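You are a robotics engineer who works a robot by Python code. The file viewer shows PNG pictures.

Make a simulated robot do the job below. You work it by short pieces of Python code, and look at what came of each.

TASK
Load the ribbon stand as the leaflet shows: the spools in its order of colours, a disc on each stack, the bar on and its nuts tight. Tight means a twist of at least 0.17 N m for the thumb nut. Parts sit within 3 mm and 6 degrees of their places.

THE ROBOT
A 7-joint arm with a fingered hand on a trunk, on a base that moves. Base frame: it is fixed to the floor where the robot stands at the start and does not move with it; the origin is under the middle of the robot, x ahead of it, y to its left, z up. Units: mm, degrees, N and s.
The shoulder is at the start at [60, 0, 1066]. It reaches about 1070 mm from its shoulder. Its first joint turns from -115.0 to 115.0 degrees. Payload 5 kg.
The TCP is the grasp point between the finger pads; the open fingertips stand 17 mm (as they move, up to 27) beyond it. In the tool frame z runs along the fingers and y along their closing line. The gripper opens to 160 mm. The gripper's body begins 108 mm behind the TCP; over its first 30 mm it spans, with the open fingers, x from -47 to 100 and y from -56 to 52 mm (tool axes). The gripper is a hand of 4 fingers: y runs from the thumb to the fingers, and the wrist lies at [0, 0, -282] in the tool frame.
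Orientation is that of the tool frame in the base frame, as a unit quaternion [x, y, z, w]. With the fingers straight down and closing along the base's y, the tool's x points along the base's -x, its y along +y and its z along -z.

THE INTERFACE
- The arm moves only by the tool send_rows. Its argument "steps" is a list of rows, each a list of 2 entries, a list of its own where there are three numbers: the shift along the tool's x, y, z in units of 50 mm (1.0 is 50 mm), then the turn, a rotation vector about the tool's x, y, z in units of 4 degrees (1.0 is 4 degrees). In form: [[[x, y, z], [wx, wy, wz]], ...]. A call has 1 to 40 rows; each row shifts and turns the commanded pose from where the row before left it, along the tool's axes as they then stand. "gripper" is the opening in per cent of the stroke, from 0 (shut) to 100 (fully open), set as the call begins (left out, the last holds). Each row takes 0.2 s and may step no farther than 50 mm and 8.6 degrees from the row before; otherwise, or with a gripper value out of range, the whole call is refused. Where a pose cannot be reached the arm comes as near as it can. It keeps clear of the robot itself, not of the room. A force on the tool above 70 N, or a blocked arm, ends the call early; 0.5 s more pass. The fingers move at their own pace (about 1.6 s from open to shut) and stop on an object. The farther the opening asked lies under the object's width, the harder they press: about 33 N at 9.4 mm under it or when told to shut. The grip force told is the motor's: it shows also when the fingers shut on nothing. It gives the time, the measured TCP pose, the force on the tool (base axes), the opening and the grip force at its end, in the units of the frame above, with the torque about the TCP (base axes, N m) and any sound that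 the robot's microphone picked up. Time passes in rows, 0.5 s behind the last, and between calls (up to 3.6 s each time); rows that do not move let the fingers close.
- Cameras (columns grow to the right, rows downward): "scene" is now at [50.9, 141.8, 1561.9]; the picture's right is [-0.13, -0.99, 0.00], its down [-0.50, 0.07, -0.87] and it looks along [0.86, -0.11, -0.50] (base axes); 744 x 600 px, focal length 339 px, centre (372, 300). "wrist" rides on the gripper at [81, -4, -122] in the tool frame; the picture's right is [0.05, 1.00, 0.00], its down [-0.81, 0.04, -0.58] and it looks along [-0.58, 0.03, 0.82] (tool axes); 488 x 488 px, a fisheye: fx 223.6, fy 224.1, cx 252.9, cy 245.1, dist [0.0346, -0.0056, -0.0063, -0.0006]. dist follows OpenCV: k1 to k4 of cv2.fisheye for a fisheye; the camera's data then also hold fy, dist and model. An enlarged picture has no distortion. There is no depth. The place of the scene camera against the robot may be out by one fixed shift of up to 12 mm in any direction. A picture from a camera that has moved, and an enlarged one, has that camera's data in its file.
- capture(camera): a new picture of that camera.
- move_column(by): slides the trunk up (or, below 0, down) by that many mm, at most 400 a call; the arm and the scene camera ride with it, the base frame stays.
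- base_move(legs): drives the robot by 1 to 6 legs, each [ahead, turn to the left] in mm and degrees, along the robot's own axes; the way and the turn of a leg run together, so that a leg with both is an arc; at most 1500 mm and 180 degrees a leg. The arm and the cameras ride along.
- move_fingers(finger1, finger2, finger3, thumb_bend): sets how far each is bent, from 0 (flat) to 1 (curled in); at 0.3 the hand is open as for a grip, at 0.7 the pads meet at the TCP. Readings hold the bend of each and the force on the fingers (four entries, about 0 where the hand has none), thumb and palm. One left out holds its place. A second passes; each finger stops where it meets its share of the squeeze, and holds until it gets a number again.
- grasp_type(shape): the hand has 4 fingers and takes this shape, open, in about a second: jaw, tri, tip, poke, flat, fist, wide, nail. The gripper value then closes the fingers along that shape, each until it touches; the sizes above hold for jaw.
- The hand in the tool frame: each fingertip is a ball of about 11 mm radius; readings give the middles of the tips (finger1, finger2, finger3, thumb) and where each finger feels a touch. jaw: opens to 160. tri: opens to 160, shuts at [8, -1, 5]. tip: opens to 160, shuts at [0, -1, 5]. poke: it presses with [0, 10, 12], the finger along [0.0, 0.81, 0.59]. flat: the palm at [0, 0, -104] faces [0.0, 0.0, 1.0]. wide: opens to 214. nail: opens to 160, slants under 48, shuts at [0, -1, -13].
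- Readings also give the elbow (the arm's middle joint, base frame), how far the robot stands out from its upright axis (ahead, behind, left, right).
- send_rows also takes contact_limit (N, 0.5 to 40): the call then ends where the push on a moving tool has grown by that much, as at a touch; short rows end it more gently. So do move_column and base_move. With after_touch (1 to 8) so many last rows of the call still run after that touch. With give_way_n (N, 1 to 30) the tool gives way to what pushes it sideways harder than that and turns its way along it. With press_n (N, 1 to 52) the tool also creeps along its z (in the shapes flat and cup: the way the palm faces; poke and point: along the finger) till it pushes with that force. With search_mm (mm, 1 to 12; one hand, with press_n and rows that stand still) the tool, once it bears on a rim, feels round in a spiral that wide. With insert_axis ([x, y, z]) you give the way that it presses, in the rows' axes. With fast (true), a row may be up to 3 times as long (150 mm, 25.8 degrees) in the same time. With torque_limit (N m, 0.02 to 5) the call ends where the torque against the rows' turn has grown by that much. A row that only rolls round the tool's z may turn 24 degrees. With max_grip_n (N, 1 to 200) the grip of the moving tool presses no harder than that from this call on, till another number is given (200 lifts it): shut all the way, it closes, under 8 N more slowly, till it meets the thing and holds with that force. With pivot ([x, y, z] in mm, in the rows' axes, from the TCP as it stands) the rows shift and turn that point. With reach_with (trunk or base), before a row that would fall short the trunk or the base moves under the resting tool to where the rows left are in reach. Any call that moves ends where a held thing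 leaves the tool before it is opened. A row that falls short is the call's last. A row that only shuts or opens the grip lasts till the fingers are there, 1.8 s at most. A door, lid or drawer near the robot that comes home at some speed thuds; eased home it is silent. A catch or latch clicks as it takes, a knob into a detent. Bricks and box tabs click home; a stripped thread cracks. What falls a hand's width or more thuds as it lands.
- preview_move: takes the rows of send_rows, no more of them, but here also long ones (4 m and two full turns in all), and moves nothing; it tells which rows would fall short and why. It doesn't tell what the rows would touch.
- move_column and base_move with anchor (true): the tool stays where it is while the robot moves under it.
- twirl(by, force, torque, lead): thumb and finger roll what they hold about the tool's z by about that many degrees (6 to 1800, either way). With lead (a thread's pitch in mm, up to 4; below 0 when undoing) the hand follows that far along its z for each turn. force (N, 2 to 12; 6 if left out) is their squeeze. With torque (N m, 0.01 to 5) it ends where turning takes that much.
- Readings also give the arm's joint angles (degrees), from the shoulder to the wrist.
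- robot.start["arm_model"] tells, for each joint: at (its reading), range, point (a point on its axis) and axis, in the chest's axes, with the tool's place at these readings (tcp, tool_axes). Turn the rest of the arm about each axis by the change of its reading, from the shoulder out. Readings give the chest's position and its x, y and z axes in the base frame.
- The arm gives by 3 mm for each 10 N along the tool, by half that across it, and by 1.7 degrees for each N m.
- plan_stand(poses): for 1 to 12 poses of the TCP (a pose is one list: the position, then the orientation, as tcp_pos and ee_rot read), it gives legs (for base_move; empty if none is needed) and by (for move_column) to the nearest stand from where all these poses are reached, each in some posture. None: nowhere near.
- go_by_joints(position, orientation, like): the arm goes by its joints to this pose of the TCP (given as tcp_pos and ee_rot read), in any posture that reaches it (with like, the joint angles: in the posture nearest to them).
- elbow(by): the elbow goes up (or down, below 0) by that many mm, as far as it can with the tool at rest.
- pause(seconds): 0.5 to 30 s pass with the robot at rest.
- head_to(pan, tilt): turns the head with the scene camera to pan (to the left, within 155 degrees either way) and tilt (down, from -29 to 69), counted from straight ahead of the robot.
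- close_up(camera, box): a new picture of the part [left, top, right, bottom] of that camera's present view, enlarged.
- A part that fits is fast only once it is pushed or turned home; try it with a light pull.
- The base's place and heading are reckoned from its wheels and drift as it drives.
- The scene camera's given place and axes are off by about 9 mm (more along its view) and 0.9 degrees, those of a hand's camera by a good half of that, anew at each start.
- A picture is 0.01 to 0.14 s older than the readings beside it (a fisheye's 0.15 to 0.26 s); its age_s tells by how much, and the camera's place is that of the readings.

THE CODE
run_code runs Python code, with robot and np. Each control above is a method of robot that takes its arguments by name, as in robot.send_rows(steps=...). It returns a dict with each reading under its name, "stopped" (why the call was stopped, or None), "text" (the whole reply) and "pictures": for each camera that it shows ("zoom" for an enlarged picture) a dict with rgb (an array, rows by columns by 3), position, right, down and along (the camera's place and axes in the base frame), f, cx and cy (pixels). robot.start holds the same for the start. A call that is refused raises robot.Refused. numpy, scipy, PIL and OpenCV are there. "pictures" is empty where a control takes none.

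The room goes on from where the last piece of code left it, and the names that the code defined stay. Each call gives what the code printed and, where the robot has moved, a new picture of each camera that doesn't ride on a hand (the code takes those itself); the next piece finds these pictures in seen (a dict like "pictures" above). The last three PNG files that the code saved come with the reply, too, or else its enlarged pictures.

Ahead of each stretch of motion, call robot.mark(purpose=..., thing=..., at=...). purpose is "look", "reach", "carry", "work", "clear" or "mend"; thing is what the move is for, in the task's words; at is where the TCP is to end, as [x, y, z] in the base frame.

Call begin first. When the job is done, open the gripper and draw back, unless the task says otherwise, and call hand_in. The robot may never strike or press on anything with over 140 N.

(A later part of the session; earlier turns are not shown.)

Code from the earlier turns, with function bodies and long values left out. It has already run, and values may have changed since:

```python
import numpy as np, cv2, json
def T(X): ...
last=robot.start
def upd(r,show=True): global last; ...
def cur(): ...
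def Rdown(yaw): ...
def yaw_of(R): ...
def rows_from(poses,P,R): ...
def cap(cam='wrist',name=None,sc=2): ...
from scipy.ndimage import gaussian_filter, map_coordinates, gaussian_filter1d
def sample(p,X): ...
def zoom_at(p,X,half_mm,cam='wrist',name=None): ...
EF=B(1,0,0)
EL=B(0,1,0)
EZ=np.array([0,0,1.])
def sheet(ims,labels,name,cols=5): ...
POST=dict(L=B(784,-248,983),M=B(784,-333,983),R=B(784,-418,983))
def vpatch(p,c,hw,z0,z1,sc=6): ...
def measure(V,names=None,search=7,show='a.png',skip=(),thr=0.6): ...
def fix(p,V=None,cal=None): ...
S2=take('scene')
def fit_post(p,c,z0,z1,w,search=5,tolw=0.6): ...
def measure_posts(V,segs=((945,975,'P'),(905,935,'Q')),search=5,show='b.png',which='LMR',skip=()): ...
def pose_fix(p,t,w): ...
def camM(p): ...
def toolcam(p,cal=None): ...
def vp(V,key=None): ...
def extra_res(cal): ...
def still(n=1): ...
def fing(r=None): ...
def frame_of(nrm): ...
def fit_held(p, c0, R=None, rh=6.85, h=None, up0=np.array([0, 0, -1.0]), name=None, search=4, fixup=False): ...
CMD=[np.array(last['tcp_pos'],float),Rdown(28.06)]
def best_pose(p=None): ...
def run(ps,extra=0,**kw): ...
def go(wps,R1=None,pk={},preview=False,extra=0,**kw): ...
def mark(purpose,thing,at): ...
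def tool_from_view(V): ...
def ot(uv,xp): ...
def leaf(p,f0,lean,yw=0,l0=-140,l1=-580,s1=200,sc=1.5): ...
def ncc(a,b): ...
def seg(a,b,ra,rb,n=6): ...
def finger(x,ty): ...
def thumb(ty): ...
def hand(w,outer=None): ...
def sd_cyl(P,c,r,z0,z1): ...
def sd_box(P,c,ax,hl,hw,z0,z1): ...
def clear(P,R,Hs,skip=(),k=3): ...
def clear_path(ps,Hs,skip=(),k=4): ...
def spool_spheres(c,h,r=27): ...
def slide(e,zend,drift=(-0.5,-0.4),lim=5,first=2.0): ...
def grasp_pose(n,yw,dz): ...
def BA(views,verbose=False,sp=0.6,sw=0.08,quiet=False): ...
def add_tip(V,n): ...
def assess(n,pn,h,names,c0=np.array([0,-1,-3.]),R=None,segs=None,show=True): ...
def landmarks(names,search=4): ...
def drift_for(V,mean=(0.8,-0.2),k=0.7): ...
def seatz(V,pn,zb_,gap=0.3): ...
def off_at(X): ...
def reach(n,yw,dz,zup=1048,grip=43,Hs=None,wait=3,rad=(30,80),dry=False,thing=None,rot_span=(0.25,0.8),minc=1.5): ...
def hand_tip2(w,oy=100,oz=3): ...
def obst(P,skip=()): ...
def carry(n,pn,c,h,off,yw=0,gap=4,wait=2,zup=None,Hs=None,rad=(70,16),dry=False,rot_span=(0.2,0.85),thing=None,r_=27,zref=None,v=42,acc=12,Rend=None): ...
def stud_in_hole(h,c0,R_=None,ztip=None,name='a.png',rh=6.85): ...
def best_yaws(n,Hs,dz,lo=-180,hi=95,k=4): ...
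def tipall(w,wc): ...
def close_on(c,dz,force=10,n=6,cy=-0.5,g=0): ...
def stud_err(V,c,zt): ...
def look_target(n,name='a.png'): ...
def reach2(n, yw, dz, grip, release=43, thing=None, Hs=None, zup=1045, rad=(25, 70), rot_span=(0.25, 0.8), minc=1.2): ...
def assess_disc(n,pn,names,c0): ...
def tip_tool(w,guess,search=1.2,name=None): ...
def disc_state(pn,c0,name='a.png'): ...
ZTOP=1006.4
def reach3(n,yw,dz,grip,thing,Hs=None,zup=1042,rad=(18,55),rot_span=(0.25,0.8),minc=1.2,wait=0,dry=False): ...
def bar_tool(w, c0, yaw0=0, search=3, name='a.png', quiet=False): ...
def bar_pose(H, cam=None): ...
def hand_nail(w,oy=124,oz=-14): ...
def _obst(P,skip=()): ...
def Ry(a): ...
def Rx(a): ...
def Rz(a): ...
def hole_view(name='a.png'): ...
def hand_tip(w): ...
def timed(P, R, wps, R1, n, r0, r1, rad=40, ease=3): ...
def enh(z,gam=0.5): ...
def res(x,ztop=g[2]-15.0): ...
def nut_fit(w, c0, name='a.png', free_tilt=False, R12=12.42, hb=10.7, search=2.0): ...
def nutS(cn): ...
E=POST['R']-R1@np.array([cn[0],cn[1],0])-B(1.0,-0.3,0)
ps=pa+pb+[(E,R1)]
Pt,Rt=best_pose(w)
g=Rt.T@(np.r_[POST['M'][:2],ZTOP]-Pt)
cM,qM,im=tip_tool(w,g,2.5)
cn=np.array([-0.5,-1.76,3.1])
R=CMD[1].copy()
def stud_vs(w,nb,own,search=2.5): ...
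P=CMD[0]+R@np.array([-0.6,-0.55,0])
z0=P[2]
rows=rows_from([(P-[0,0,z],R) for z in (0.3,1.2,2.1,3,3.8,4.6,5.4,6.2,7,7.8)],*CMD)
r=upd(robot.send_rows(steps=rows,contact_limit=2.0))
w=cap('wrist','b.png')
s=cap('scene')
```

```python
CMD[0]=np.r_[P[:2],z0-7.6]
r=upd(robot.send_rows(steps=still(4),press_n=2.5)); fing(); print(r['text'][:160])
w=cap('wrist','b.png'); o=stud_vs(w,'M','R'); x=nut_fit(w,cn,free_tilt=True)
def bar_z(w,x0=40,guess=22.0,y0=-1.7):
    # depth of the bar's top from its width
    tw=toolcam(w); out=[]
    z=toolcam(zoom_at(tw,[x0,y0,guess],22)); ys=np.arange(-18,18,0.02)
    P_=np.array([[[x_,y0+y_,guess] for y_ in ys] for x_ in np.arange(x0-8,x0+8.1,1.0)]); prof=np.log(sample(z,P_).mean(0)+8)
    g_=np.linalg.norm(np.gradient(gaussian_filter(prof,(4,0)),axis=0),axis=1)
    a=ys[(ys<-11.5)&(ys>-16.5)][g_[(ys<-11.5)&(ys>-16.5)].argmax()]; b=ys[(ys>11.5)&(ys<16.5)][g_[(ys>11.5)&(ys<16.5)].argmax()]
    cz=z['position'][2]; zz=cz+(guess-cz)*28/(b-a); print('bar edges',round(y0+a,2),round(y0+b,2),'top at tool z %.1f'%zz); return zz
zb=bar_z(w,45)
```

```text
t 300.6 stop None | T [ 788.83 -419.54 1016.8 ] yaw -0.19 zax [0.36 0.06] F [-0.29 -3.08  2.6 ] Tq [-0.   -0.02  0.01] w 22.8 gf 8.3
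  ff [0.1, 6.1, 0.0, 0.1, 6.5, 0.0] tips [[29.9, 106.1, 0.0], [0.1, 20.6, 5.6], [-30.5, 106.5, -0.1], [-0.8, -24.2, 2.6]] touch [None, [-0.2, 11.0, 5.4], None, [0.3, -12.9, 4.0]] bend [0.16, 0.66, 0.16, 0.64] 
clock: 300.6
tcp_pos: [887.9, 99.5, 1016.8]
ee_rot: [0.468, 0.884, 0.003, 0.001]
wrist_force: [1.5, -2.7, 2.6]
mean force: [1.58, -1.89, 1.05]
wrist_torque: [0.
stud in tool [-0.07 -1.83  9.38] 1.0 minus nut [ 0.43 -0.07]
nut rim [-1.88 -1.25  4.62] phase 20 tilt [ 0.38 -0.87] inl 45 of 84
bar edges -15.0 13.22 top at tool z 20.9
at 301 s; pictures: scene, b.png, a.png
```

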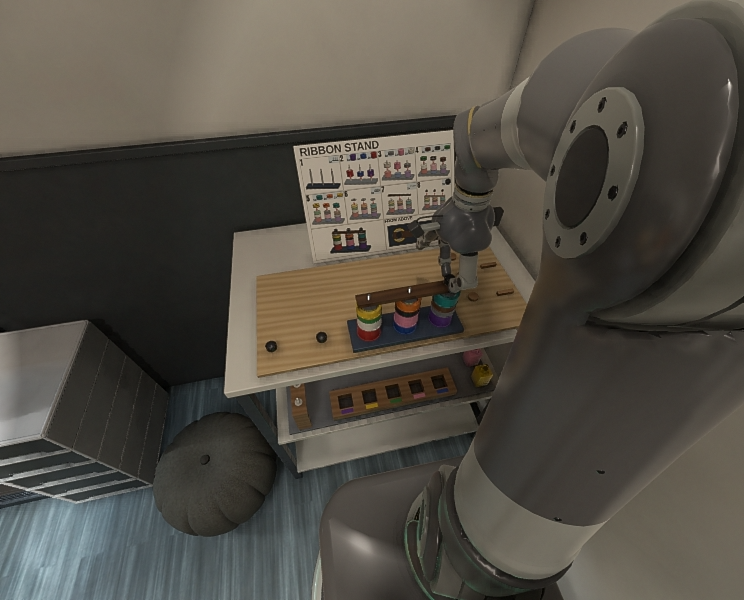

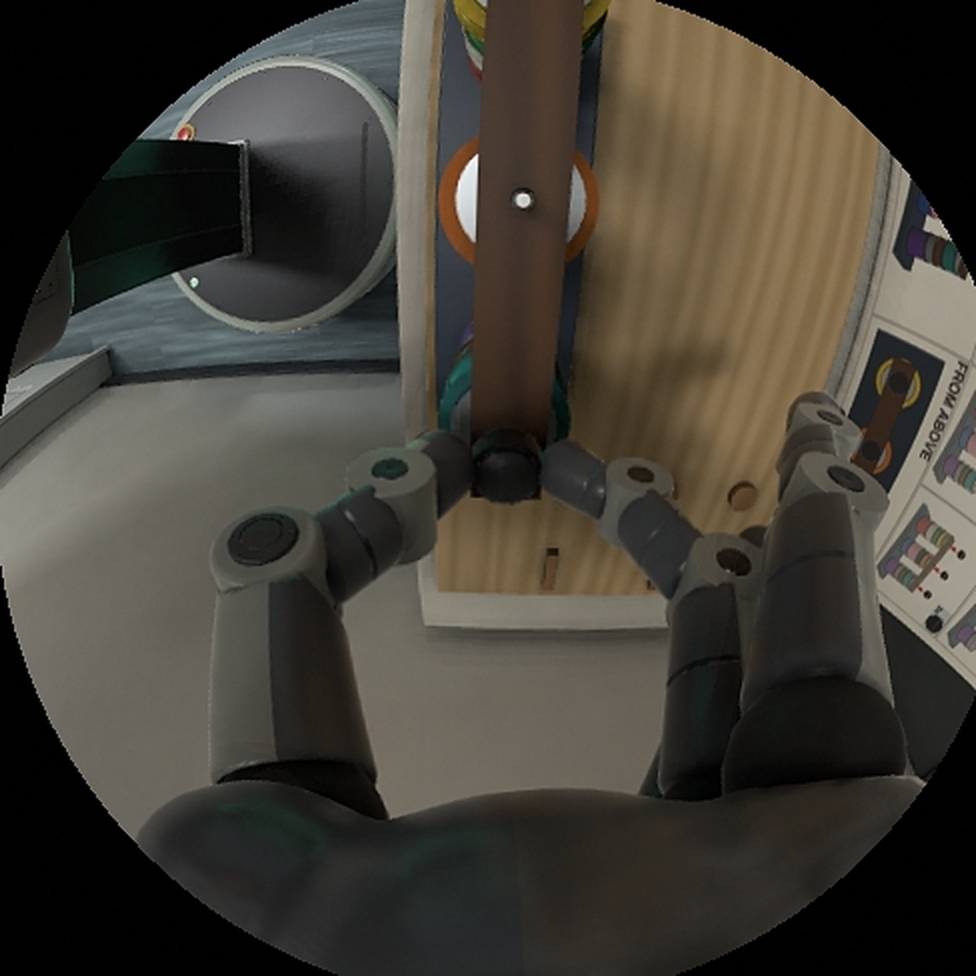

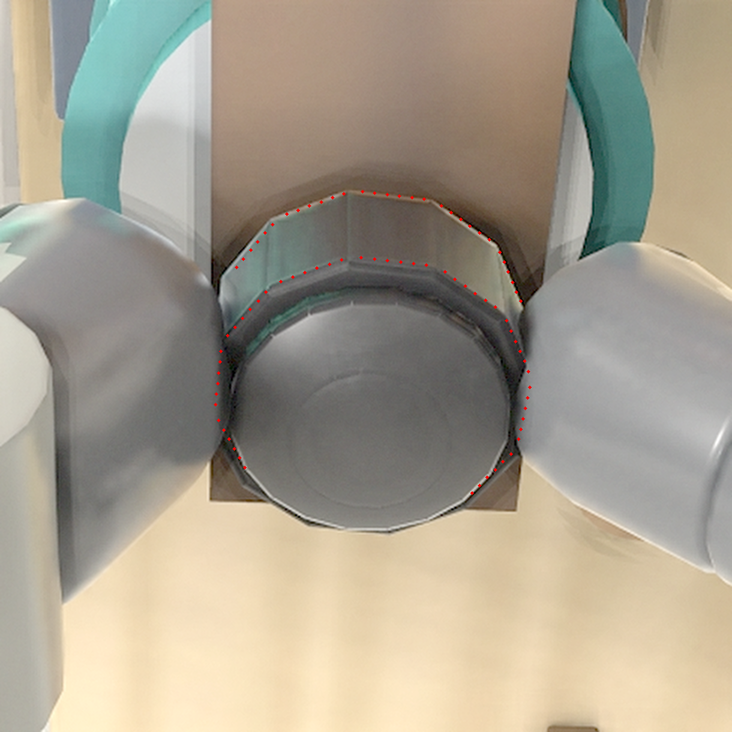

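```python
Pn,Rn=cur(); CMD[0]=np.r_[CMD[0][:2],Pn[2]-1.0-0.8]
mark('work','thumb nut on the right post',CMD[0]-[0,0,5])
P=CMD[0]+CMD[1]@np.array([-0.4,0,1.8])
r=run([(CMD[0].copy(),CMD[1].copy()),(P,CMD[1].copy())],gripper=18); fing()
w=cap('wrist'); x=nut_fit(w,np.array([-0.1,-1.7,0.5]),name='c.png'); zb=bar_z(w,45,19)
```

```text
t 301.9 stop None | T [ 788.89 -419.45 1013.6 ] yaw -0.09 zax [0.3  0.16] F [-0.36  0.    0.5 ] Tq [0.02 0.02 0.  ] w 30.7 gf 0.0
   n 2 off [ 0.55 -0.4   0.4 ] [ 0.16 -0.3  -0.09] []
  ff [0.0, 0.0, 0.0, 0.0, 0.0, 0.0] tips [[29.8, 121.5, -10.3], [-0.8, 24.6, 5.9], [-29.7, 120.4, -11.3], [-0.3, -27.5, 3.3]] touch None bend [0.04, 0.63, 0.04, 0.62] 
nut rim [-0.06 -1.42 -2.86] phase 20 tilt [0. 0.] inl 68 of 84
bar edges -14.82 13.52 top at tool z 17.3
at 302 s; pictures: scene, c.png
```

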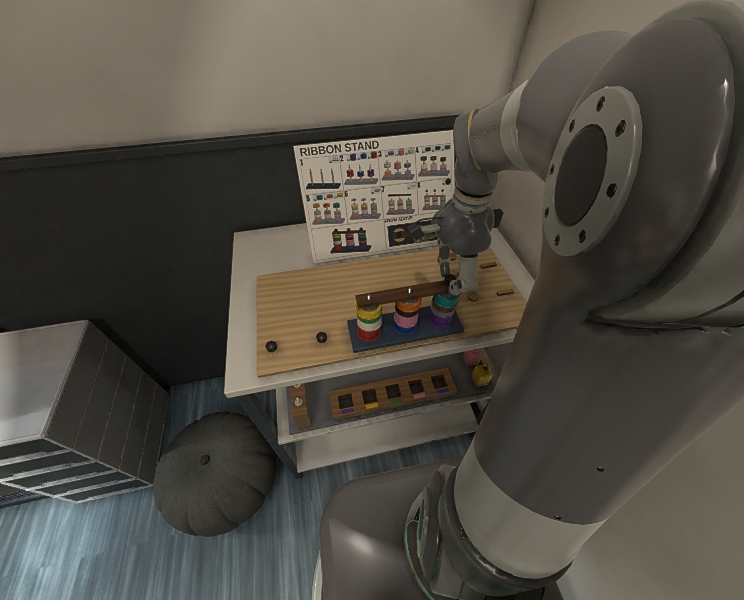

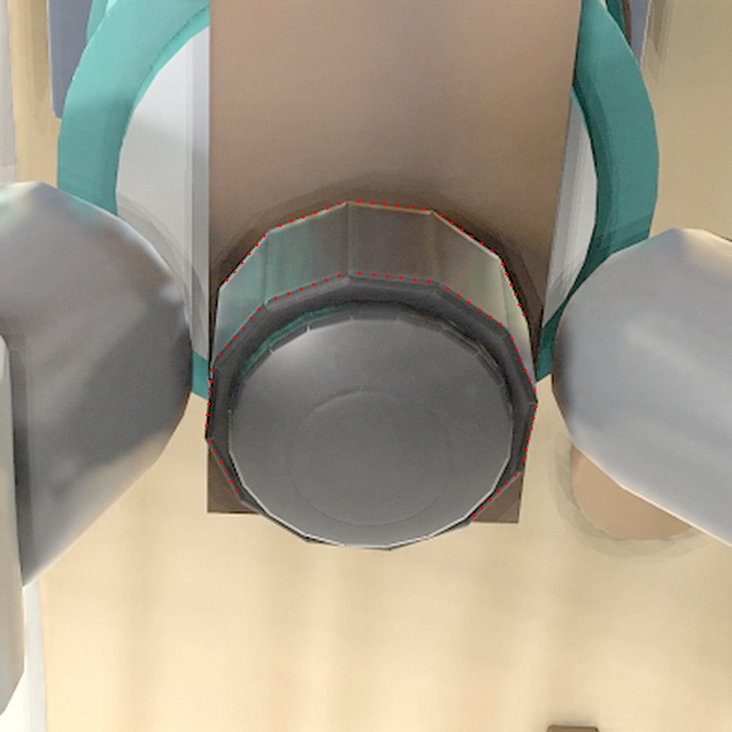

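```python
r=run([(CMD[0]+[0,0,2.2],CMD[1].copy())])
r=upd(robot.twirl(by=1800,lead=1.0,torque=0.24,force=6)); fing(); print(r['text'])
w=cap('wrist','b.png'); x=nut_fit(w,np.array([0,-1.5,-0.5]),name='a.png',free_tilt=True); zb=bar_z(w,45,15)
s=cap('scene'); zs=zoom_at(pose_fix(s,S2['d'][:3],S2['d'][3:]),np.r_[POST['R'][:2],1008],30,'scene','c.png')
```

```text
t 302.5 stop None | T [ 788.52 -419.81 1016.3 ] yaw -0.19 zax [0.46 0.11] F [-0.63  0.31  0.1 ] Tq [-0.03 -0.01  0.04] w 30.8 gf 0.0
   n 1 off [ 0.19 -0.76  0.9 ] [ 0.11 -0.46 -0.19] []
t 371.9 stop None | T [ 788.73 -423.58 1014.5 ] yaw 176.26 zax [-0.32 -1.43] F [ 0.27 -0.31 -0.6 ] Tq [ 0.03 -0.01  0.01] w 50.6 gf 0.0
  ff [0.0, 0.1, 0.1, 0.0, 0.1, 0.1] tips [[29.9, 122.2, -12.8], [0.0, 35.6, 5.8], [-30.1, 124.5, -14.0], [0.3, -38.7, 3.6]] touch None bend [0.03, 0.57, 0.01, 0.57] 
clock: 371.9
tcp_pos: [890.1, 96.1, 1014.5]
ee_rot: [0.869, -0.495, 0.01, 0.008]
wrist_force: [0.4, -0.1, -0.6]
mean force: [-0.18, -0.24, 0.0]
wrist_torque: [0.03, 0.01, 0.01]
gripper_width: 50.6
gripper_force: 0.0
shape: tip
bend: [0.03, 0.57, 0.01, 0.57]
finger forces: [0.0, 0.1, 0.1, 0.0, 0.1, 0.1]
fingertips: [[29.9, 122.2, -12.8], [0.0, 35.6, 5.8], [-30.1, 124.5, -14.0], [0.3, -38.7, 3.6]]
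joint angles: [4.5, 4.9, -12.2, 113.6, -20.6, 72.2, 146.0]
elbow: [536.9, 3.7, 1449.9]
trunk travel left (down, up): [-675.0, 315.0]
robot x, y, heading: [420.5, -55.7, 33.1]
stands out: [566.0, 302.0, 345.0, 345.0]
chest position: [418.5, -55.3, 1065.8]
chest axes: [[0.8385, 0.5449, 0.0], [-0.5449, 0.8385, 0.0], [0.0, 0.0, 1.0]]
head pan, tilt: [-12.1, 50.0]
fingers rolled: 877.0
strokes: 7
nut rim [-1.93  0.57  0.15] phase 24 tilt [ 1.84 -0.07] inl 77 of 84
bar edges -15.56 9.9 top at tool z 28.8
at 372 s; pictures: scene, b.png, a.png, c.png
```

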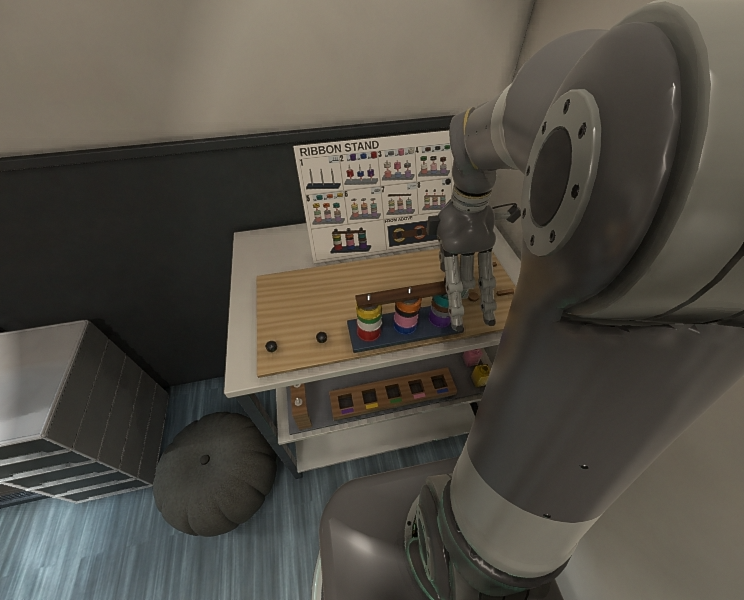

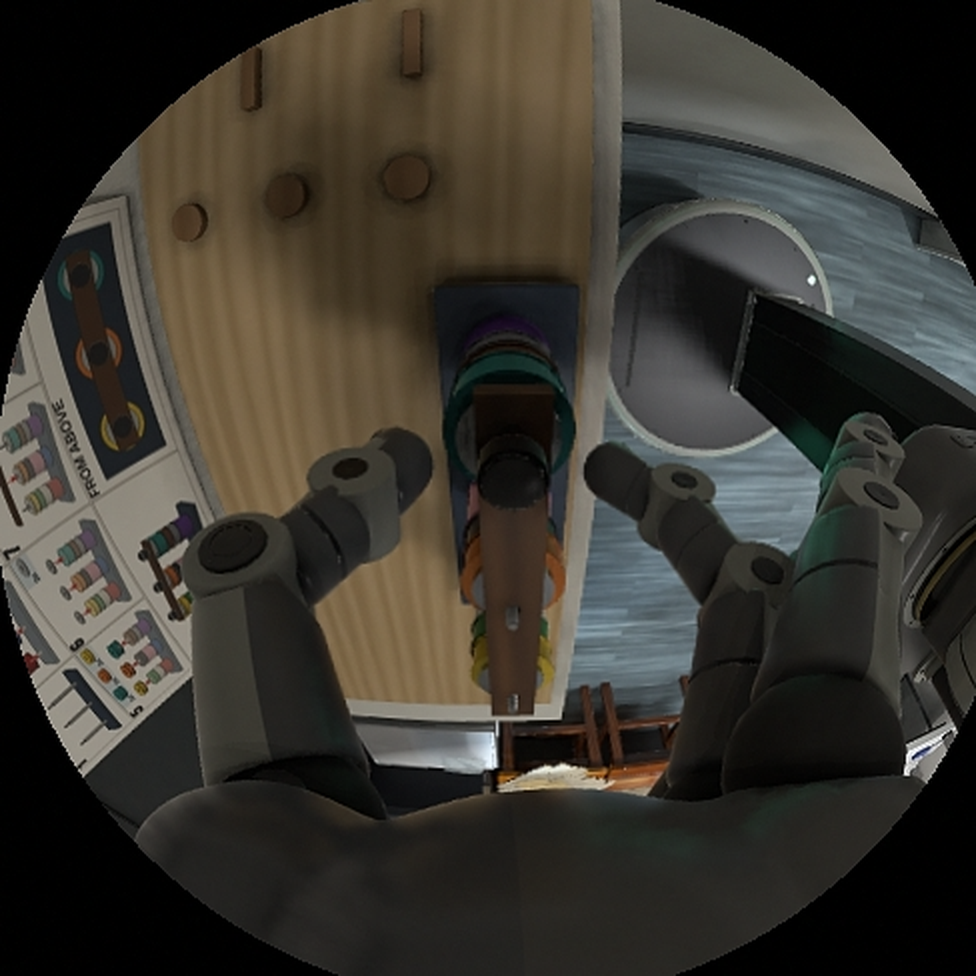

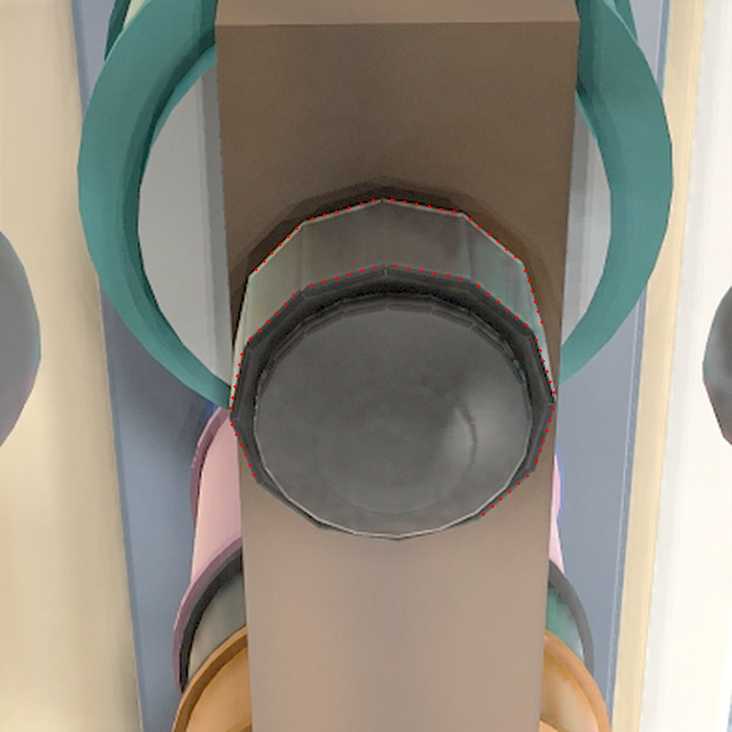

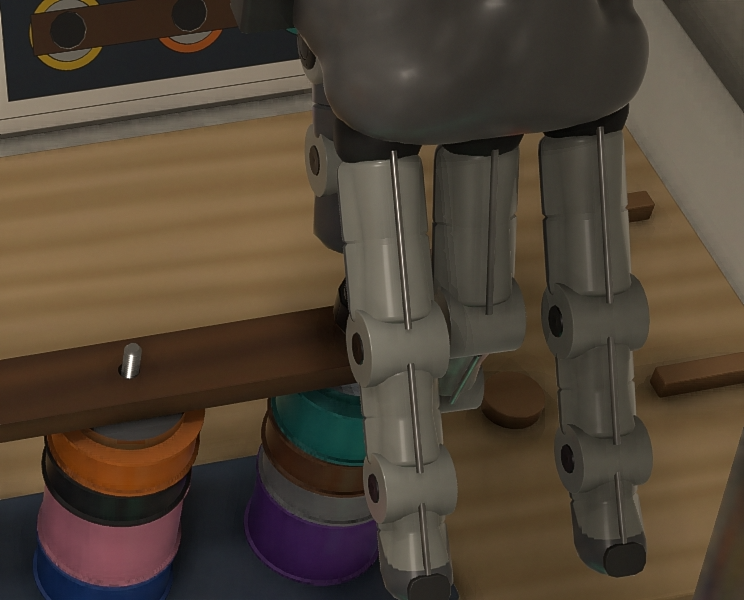

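```python
print({k:v for k,v in r.items() if k not in('text','pictures')})
Pn,Rn=cur(); Pt,Rt=best_pose(w); print(T(Pt),yaw_of(Rt),np.degrees(T(Rt[:,2])[:2]))
print([ (j['at'],j['range']) for j in robot.start['arm_model']['joints']] if isinstance(robot.start['arm_model'],dict) and 'joints' in robot.start['arm_model'] else robot.start['arm_model'])
print(robot.preview_move(steps=[[[0,0,0],[0,0,-3]]]*36)['text'])
print(robot.preview_move(steps=[[[0,0,0],[0,0,2]]]*14)['text'])
zb=bar_z(w,-45,19,y0=-2)
```

```text
{'stopped': None, 'clock': 371.9, 'tcp_pos': [890.1, 96.1, 1014.5], 'ee_rot': [0.869, -0.495, 0.01, 0.008], 'wrist_force': [0.4, -0.1, -0.6], 'mean force': [-0.18, -0.24, 0.0], 'wrist_torque': [0.03, 0.01, 0.01], 'gripper_width': 50.6, 'gripper_force': 0.0, 'shape': 'tip', 'bend': [0.03, 0.57, 0.01, 0.57], 'finger forces': [0.0, 0.1, 0.1, 0.0, 0.1, 0.1], 'fingertips': [[29.9, 122.2, -12.8], [0.0, 35.6, 5.8], [-30.1, 124.5, -14.0], [0.3, -38.7, 3.6]], 'joint angles': [4.5, 4.9, -12.2, 113.6, -20.6, 72.2, 146.0], 'elbow': [536.9, 3.7, 1449.9], 'trunk travel left (down, up)': [-675.0, 315.0], 'robot x, y, heading': [420.5, -55.7, 33.1], 'stands out': [566.0, 302.0, 345.0, 345.0], 'chest position': [418.5, -55.3, 1065.8], 'chest axes': [[0.8385, 0.5449, 0.0], [-0.5449, 0.8385, 0.0], [0.0, 0.0, 1.0]], 'head pan, tilt': [-12.1, 50.0], 'fingers rolled': 877.0, 'strokes': 7}
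[ 788.19 -422.92 1014.41] 176.26316615373946 [-0.3  -1.48]
{'at': [26.76, 9.16, -4.52, 94.22, -26.36, 91.44, -148.52], 'range': [[-112.0, 112.0], [-18.0, 155.0], [-147.0, 147.0], [2.0, 147.0], [-164.0, 164.0], [-164.0, 164.0], [-172.0, 172.0]], 'point': [[60.0, 0.0, -99.9], [60.0, 0.0, 0.1], [76.5, -8.3, 114.7], [148.3, -48.0, 375.7], [260.8, -116.1, 385.2], [482.8, -251.6, 323.5], [482.9, -251.6, 253.5]], 'axis': [[0.0, 0.0, -1.0], [0.4502, 0.8929, 0.0], [0.1421, -0.0717, 0.9872], [0.5184, 0.8551, -0.0126], [0.8305, -0.5069, -0.2308], [0.7393, 0.4519, -0.4993], [0.0009, 0.0005, -1.0]], 'slides': [False, False, False, False, False, False, False], 'tcp': [483.1, -251.4, 41.7], 'tool_axes': [[-1.0, 0.0007, -0.0009], [0.0007, 1.0, 0.0005], [0.0009, 0.0005, -1.0]]}
would fall short: row 30, 31, 32, 33, 34, 35, 36 (row 30: joint 7 at its end (1 is at the shoulder); short by 0.0 mm and 6.0 degrees; another posture of the arm reaches the last pose; with reach_with the robot looks for a place from which the rows are in reach)
fingertips at the last pose, as now bent (base frame): [[945.0, -16.0, 1029.0], [898.0, 61.0, 1009.0], [887.0, -31.0, 1031.0], [882.0, 133.0, 1010.0]]
every row is in reach
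fingertips at the last pose, as now bent (base frame): [[842.0, 213.0, 1024.0], [884.0, 132.0, 1008.0], [901.0, 224.0, 1026.0], [895.0, 59.0, 1011.0]]
bar edges -15.9 10.4 top at tool z 28.2
at 372 s; pictures: scene, 939_zoom.png
```

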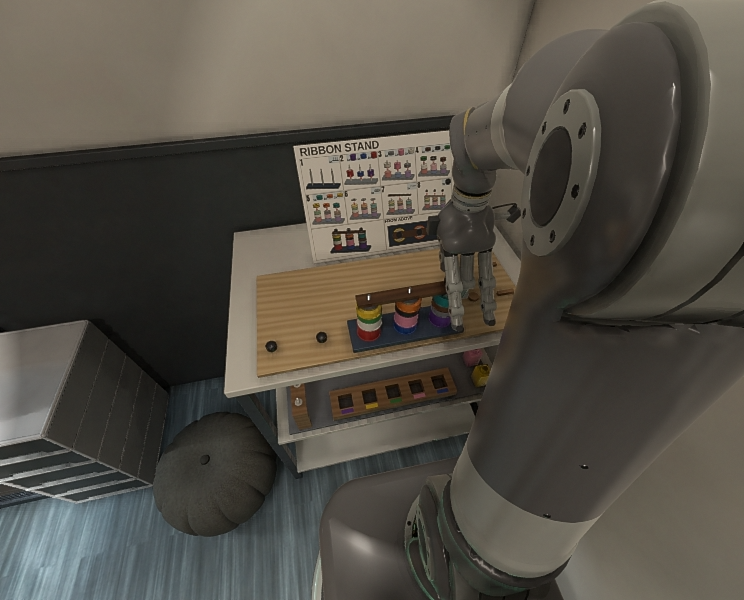

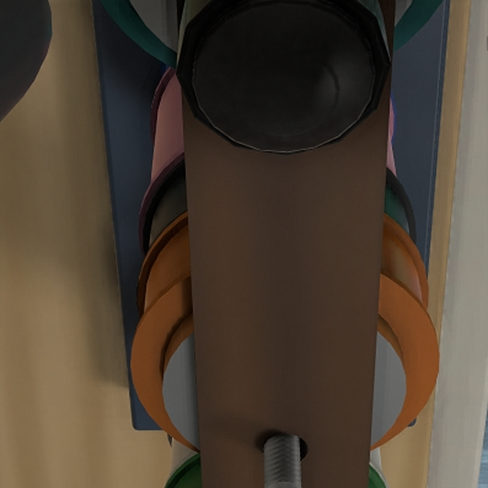

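```python
def bar_fit(w,xs,Pt=None,Rt=None,post='R',quiet=False):
    # top face of the bar in the tool frame: sideways shift and depth from its two edges; xs: stretch along the bar from the post
    if Pt is None: Pt,Rt=best_pose(w)
    tw=toolcam(w); u=Rt.T@EL; v=Rt.T@EF; n=Rt.T@EZ; o=Rt.T@(np.r_[POST[post][:2],994.6]-Pt)
    z=toolcam(zoom_at(tw,o+u*np.mean(xs),max(22,(xs[1]-xs[0])/2+6))); ys=np.arange(-19,19,0.02); A=[];Bb=[]; X=np.arange(xs[0],xs[1]+.1,2.0)
    for x_ in X:
        prof=np.log(sample(z,o+u*(x_+np.arange(-1,1.1,0.5))[:,None,None]+v*ys[None,:,None]).mean(0)+8); g_=np.linalg.norm(np.gradient(gaussian_filter(prof,(4,0)),axis=0),axis=1)
        k=(ys<-11)&(ys>-17); A.append(ys[k][g_[k].argmax()]); k=(ys>11)&(ys<17); Bb.append(ys[k][g_[k].argmax()])
    A,Bb=np.array(A),np.array(Bb); wd=np.median(Bb-A); hc=(z['position']-o)@n; dz=hc*(1-28/wd)
    if not quiet: print('bar width seen %.2f (mad %.2f) mid %.2f; top at tool z %.2f'%(wd,np.median(np.abs(Bb-A-wd)),np.median(A+Bb)/2,(o+n*dz)[2]))
    return (o+n*dz)[2]
zb=bar_fit(w,(28,60))
x=nut_fit(w,np.array([-1.9,0.5,0.1]),name='a.png',free_tilt=True)
print(Rt.T@(np.r_[POST['R'][:2],1012]-Pt))
```

```text
bar width seen 28.22 (mad 0.04) mid -0.34; top at tool z 18.60
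nut rim [-2.01  0.54  0.3 ] phase 24 tilt [ 1.88 -0.02] inl 77 of 84
[-3.    0.92  2.33]
at 372 s; pictures: a.png
```

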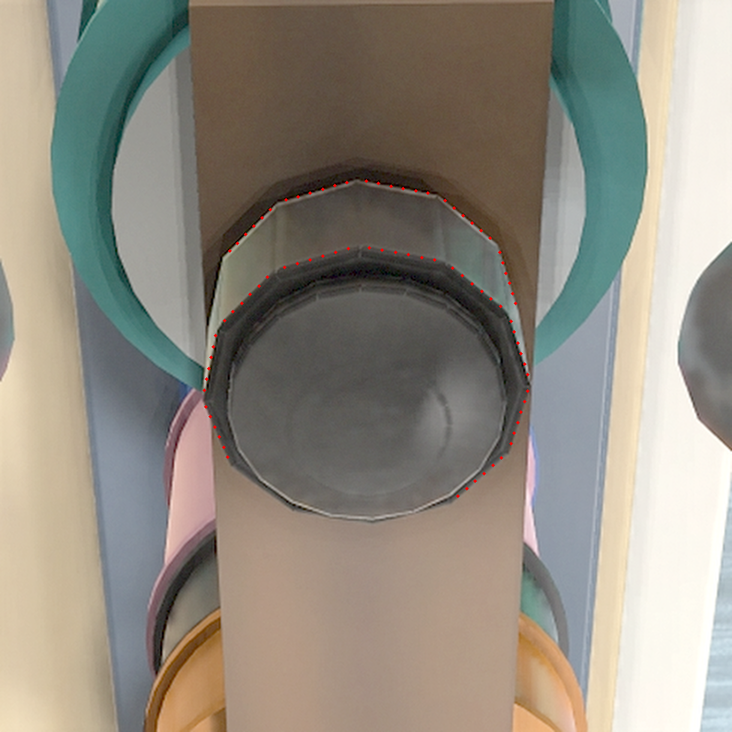

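```python
PIV=np.array([0,-1.7,0]); Ax=Pt+Rt@np.array([-2.0,0.55,0.3]); CMD[0],CMD[1]=Pt.copy(),Rt.copy()
mark('work','thumb nut on the right post',np.r_[POST['R'][:2],1014])
r=upd(robot.grasp_type(shape='jaw'))
zt=Pt[2]+2.0; ps=[]
for i,yw in enumerate(-183.7+np.cumsum([4,8,8,8,8,8,8])):
    R=Rdown(yw); Pq=np.r_[Ax[:2],zt]-R@PIV; f=min(1,(i+1)/3); ps.append((Pt*(1-f)+Pq*f,R))
r=run(ps,gripper=21); fing()
def roll(deg,wait=0,vmax=24,extra=0,dz=0,ramp=(10,19),**kw):
    # turn about the pinch's axis; deg>0 is clockwise from above
    a=abs(deg); n=max(1,int(np.ceil((a-2*sum(ramp))/vmax))+2*len(ramp)); prof=np.array([min(ramp[i] if i<len(ramp) else vmax,ramp[n-1-i] if n-1-i<len(ramp) else vmax,vmax) for i in range(n)],float); prof*=deg/prof.sum()
    rows=still(wait)+[[[0,0,float(dz*p/deg/50)],[0,0,float(p/4)]] for p in prof]+still(extra)
    y0=yaw_of(cur()[1]); r=upd(robot.send_rows(steps=rows,pivot=[float(v) for v in PIV],**kw))
    done=deg if r['stopped'] is None else (y0-yaw_of(cur()[1]))*np.sign(deg)%360*np.sign(deg)
    ax=CMD[0]+CMD[1]@PIV; CMD[1]=CMD[1]@Rz(done); CMD[0]=ax-CMD[1]@PIV-[0,0,dz*done/deg]
    print('   turned %.0f'%done,'j7',r['joint angles'][6],'Tz %.2f'%r['wrist_torque'][2],[(k,r[k]) for k in r if 'heard' in k]); return r
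r=roll(-(last['joint angles'][6]+163),extra=1); fing()
w=cap('wrist','b.png'); x=nut_fit(w,np.array([0,-1.7,2.3]),name='a.png',free_tilt=True)
```

```text
t 372.8 stop None | T [ 788.73 -423.58 1014.4 ] yaw 176.26 zax [-0.32 -1.43] F [-0.56 -0.83  0.5 ] Tq [-0.03 -0.01  0.01] w 160.0 gf 0.1
t 374.7 stop None | T [ 786.27 -422.39 1016.9 ] yaw -131.85 zax [0.05 0.25] F [ 0.68 -0.95  0.7 ] Tq [-0.01  0.03  0.01] w 51.3 gf 0.1
   n 7 off [-0.36 -0.22  0.49] [ 0.25 -0.05 -0.15] []
  ff [0.1, 0.0, 0.0, 0.1, 0.0, 0.1] tips [[29.8, 29.9, 7.2], [-0.1, 30.5, 6.9], [-30.0, 30.4, 6.0], [-0.6, -45.1, 3.8]] touch None bend [0.6, 0.6, 0.6, 0.54] 
t 378.0 stop None | T [ 786.07 -418.97 1016.2 ] yaw 123.58 zax [0.   0.11] F [ 0.13 -0.7  -0.3 ] Tq [ 0.01 -0.01  0.01] w 34.4 gf 0.2
   turned -255 j7 -161.8 Tz 0.01 []
  ff [0.0, 0.0, 0.0, 0.0, 0.0, 0.1] tips [[30.2, 27.3, 5.2], [0.0, 27.4, 6.9], [-28.9, 26.9, 6.3], [-0.4, -28.3, 4.7]] touch None bend [0.62, 0.62, 0.62, 0.61] 
nut rim [ 0.8  -1.96  2.29] phase 0 tilt [ 0.46 -0.08] inl 82 of 96
at 378 s; pictures: scene, b.png, a.png
```

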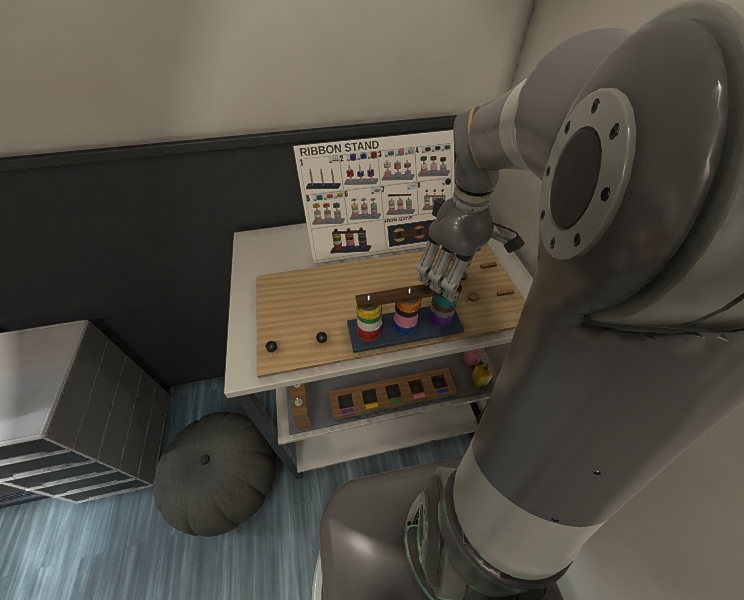

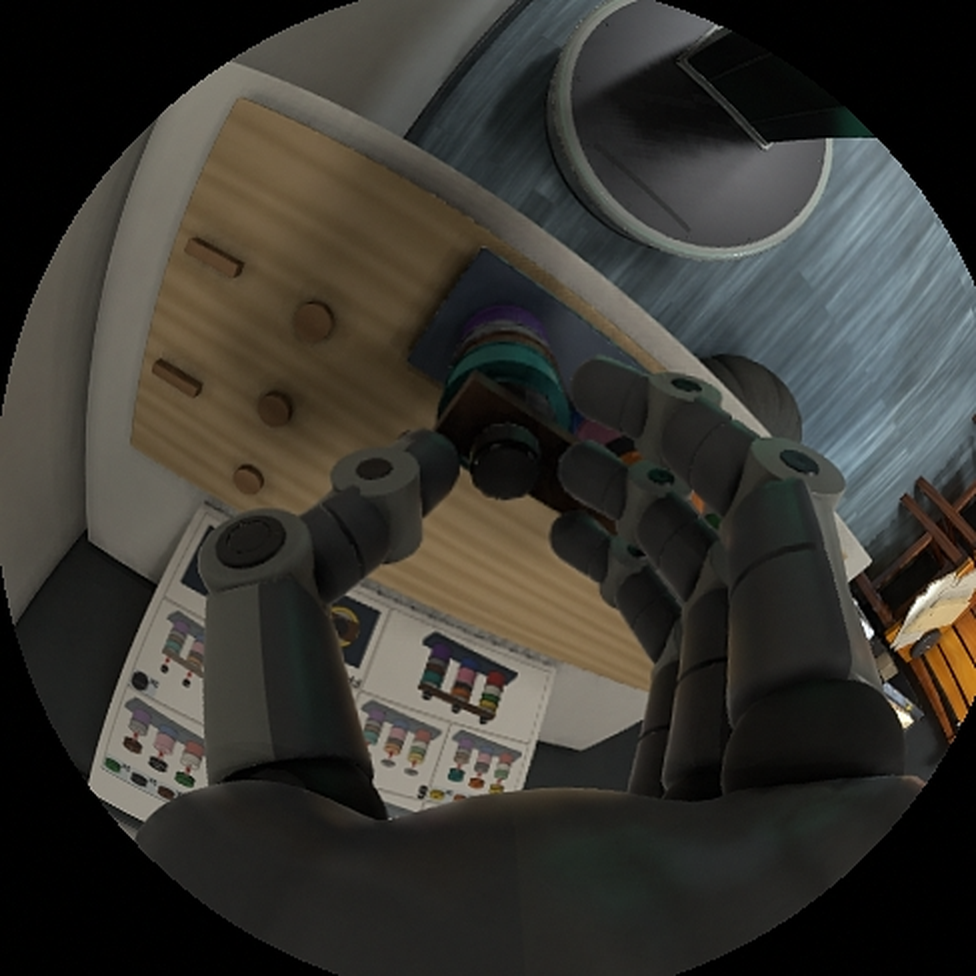

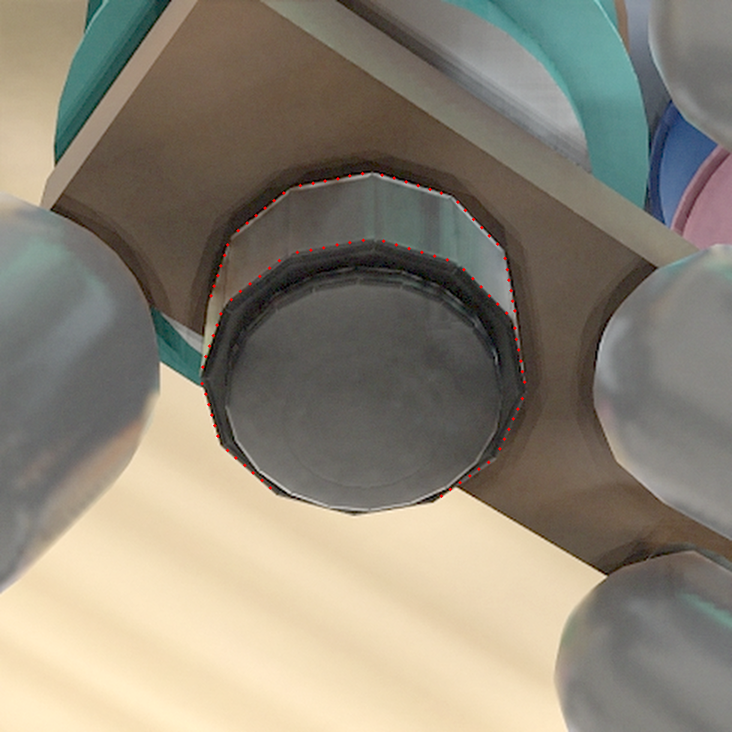

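```python
P=CMD[0]+CMD[1]@np.array([0.5,0,0.3])
r=run([(P,CMD[1].copy())],extra=2,gripper=9,max_grip_n=18); fing()
r=roll(325,torque_limit=0.09,extra=0); fing(); print(r['text'][:120])
w=cap('wrist','b.png'); x=nut_fit(w,np.array([0,-1.7,2.5]),name='a.png',free_tilt=True)
```

```text
t 379.7 stop None | T [ 788.36 -422.   1015.6 ] yaw 123.27 zax [ 0.11 -0.  ] F [ 3.79 -4.9  -0.1 ] Tq [ 0.03  0.01 -0.04] w 18.4 gf 17.3
   n 3 off [ 1.94 -2.25 -0.51] [-0.   -0.11  0.07] []
  ff [0.1, 7.5, 0.0, 0.0, 13.4, 0.1] tips [[29.5, 12.4, 3.0], [0.2, 21.7, 7.1], [-30.2, 10.7, 2.6], [-0.2, -21.8, 2.5]] touch [None, [-1.2, 13.5, 6.0], None, [-0.8, -10.5, 3.9]] bend [0.7, 0.64, 0.71, 0.65] 
t 383.5 stop None | T [ 788.34 -421.14 1016.  ] yaw 158.26 zax [0.44 0.13] F [ 5.79 -2.51 -0.6 ] Tq [ 0.02 -0.01 -0.01] w 17.7 gf 12.0
   turned 325 j7 161.8 Tz -0.01 []
  ff [0.0, 4.6, 0.0, 0.0, 10.8, 0.0] tips [[30.7, 14.2, 4.1], [0.6, 21.1, 7.8], [-30.2, 11.6, 4.5], [-0.2, -22.1, 4.0]] touch [None, [-0.8, 13.1, 6.4], None, [-1.2, -12.4, 4.9]] bend [0.69, 0.65, 0.7, 0.65] 
clock: 383.5
tcp_pos: [888.4, 97.9, 1016.0]
ee_rot: [0.781, -0.625, 0.0, -0.004]
wrist_force: [6.2, 1.2, -0.6]
wrist_tor
nut rim [ 0.33 -0.14  2.67] phase 29 tilt [ 0.25 -0.23] inl 65 of 90
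at 383 s; pictures: scene, b.png, a.png
```

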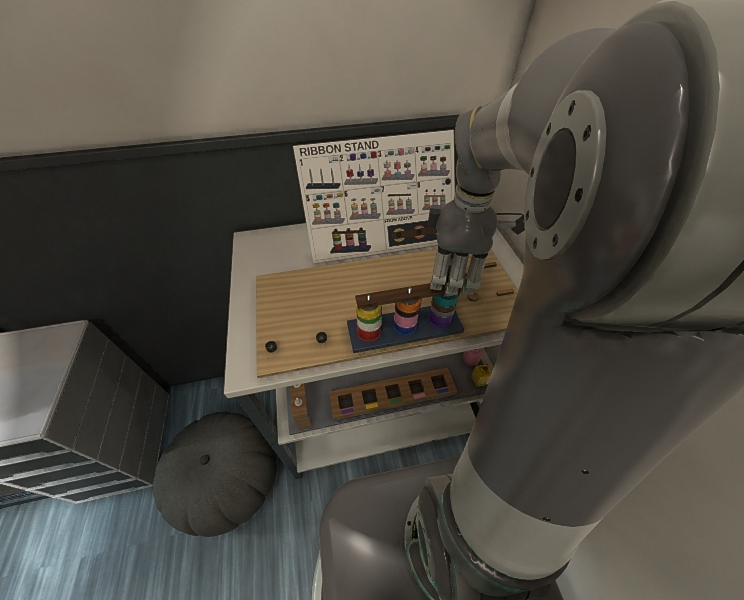

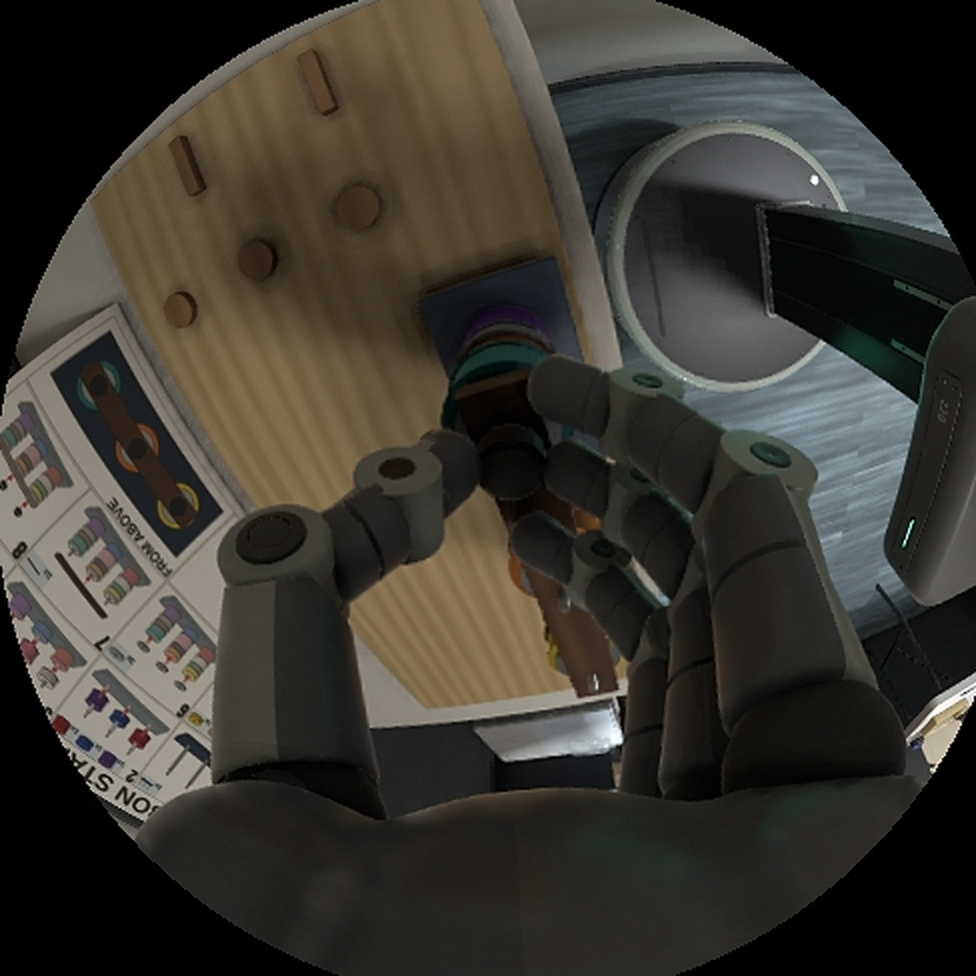

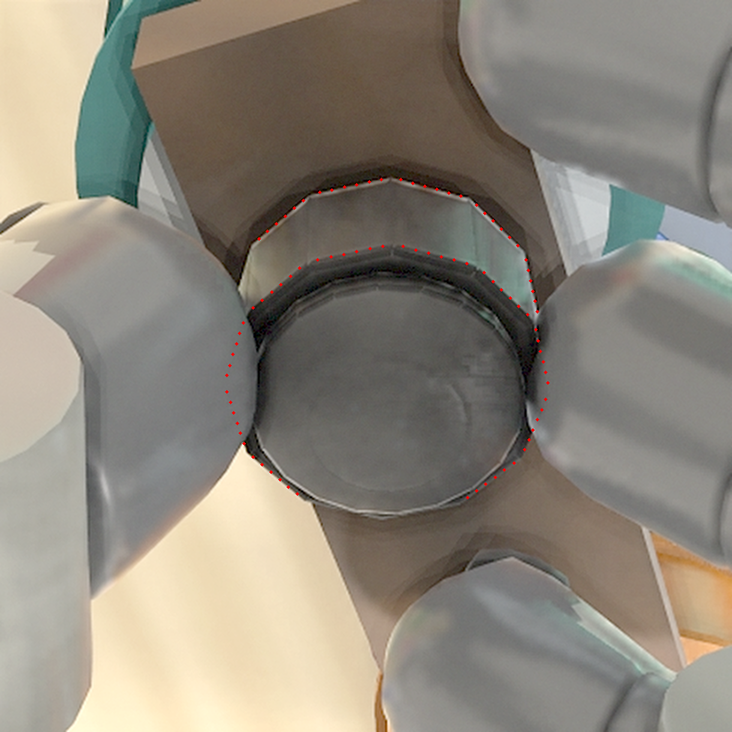

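```python
P=CMD[0]+CMD[1]@np.array([0,-2.5,0]); PIV=np.array([0,0.8,0])
r=run([(CMD[0].copy(),CMD[1].copy()),(P,CMD[1].copy())],gripper=22); fing()
r=roll(-325); fing()
r=roll(325,wait=3,gripper=9,max_grip_n=18,torque_limit=0.09); fing(); print(r['text'][:120])
w=cap('wrist','b.png'); x=nut_fit(w,np.array([0.3,0.8,3.6]),name='a.png',free_tilt=True)
```

```text
t 386.3 stop None | T [ 788.86 -421.62 1016.2 ] yaw 158.26 zax [0.3  0.21] F [0.31 0.27 0.6 ] Tq [-0.04 -0.03  0.  ] w 35.8 gf 0.1
   n 2 off [ 0.77 -0.15  0.09] [ 0.21 -0.3   0.06] []
  ff [0.1, 0.0, 0.0, 0.0, 0.0, 0.1] tips [[31.0, 28.1, 5.8], [0.1, 27.7, 6.5], [-29.7, 28.3, 6.1], [-0.3, -31.2, 3.4]] touch None bend [0.61, 0.61, 0.62, 0.61] 
t 390.1 stop None | T [ 788.15 -421.25 1015.9 ] yaw 123.27 zax [0.12 0.11] F [-0.4  -0.58 -0.4 ] Tq [ 0.04 -0.   -0.01] w 35.8 gf 0.0
   turned -325 j7 -162.1 Tz -0.01 []
  ff [0.0, 0.0, 0.0, 0.0, 0.1, 0.0] tips [[31.0, 28.1, 5.8], [0.1, 27.7, 6.5], [-29.7, 28.3, 6.1], [-0.3, -31.2, 3.4]] touch None bend [0.61, 0.61, 0.62, 0.61] 
t 395.1 stop None | T [ 790.17 -420.94 1017.  ] yaw 157.94 zax [0.37 0.35] F [3.48 0.65 1.3 ] Tq [ 0.01 -0.03  0.1 ] w 16.4 gf 6.9
   turned 325 j7 161.9 Tz 0.10 []
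  ff [0.0, 4.1, 0.1, 0.0, 6.2, 0.0] tips [[30.5, 16.0, 4.9], [-0.1, 23.3, 6.6], [-30.8, 13.1, 4.7], [-0.2, -20.8, 4.0]] touch [None, [-0.9, 14.8, 6.8], None, [-1.1, -12.0, 5.3]] bend [0.68, 0.64, 0.69, 0.66] 
clock: 395.1
tcp_pos: [889.8, 99.1, 1017.0]
ee_rot: [0.779, -0.627, -0.002, -0.004]
wrist_force: [2.5, 2.5, 1.3]
wrist_t
nut rim [1.17 1.23 4.09] phase 16 tilt [ 0.16 -0.42] inl 62 of 84
at 395 s; pictures: scene, b.png, a.png
```

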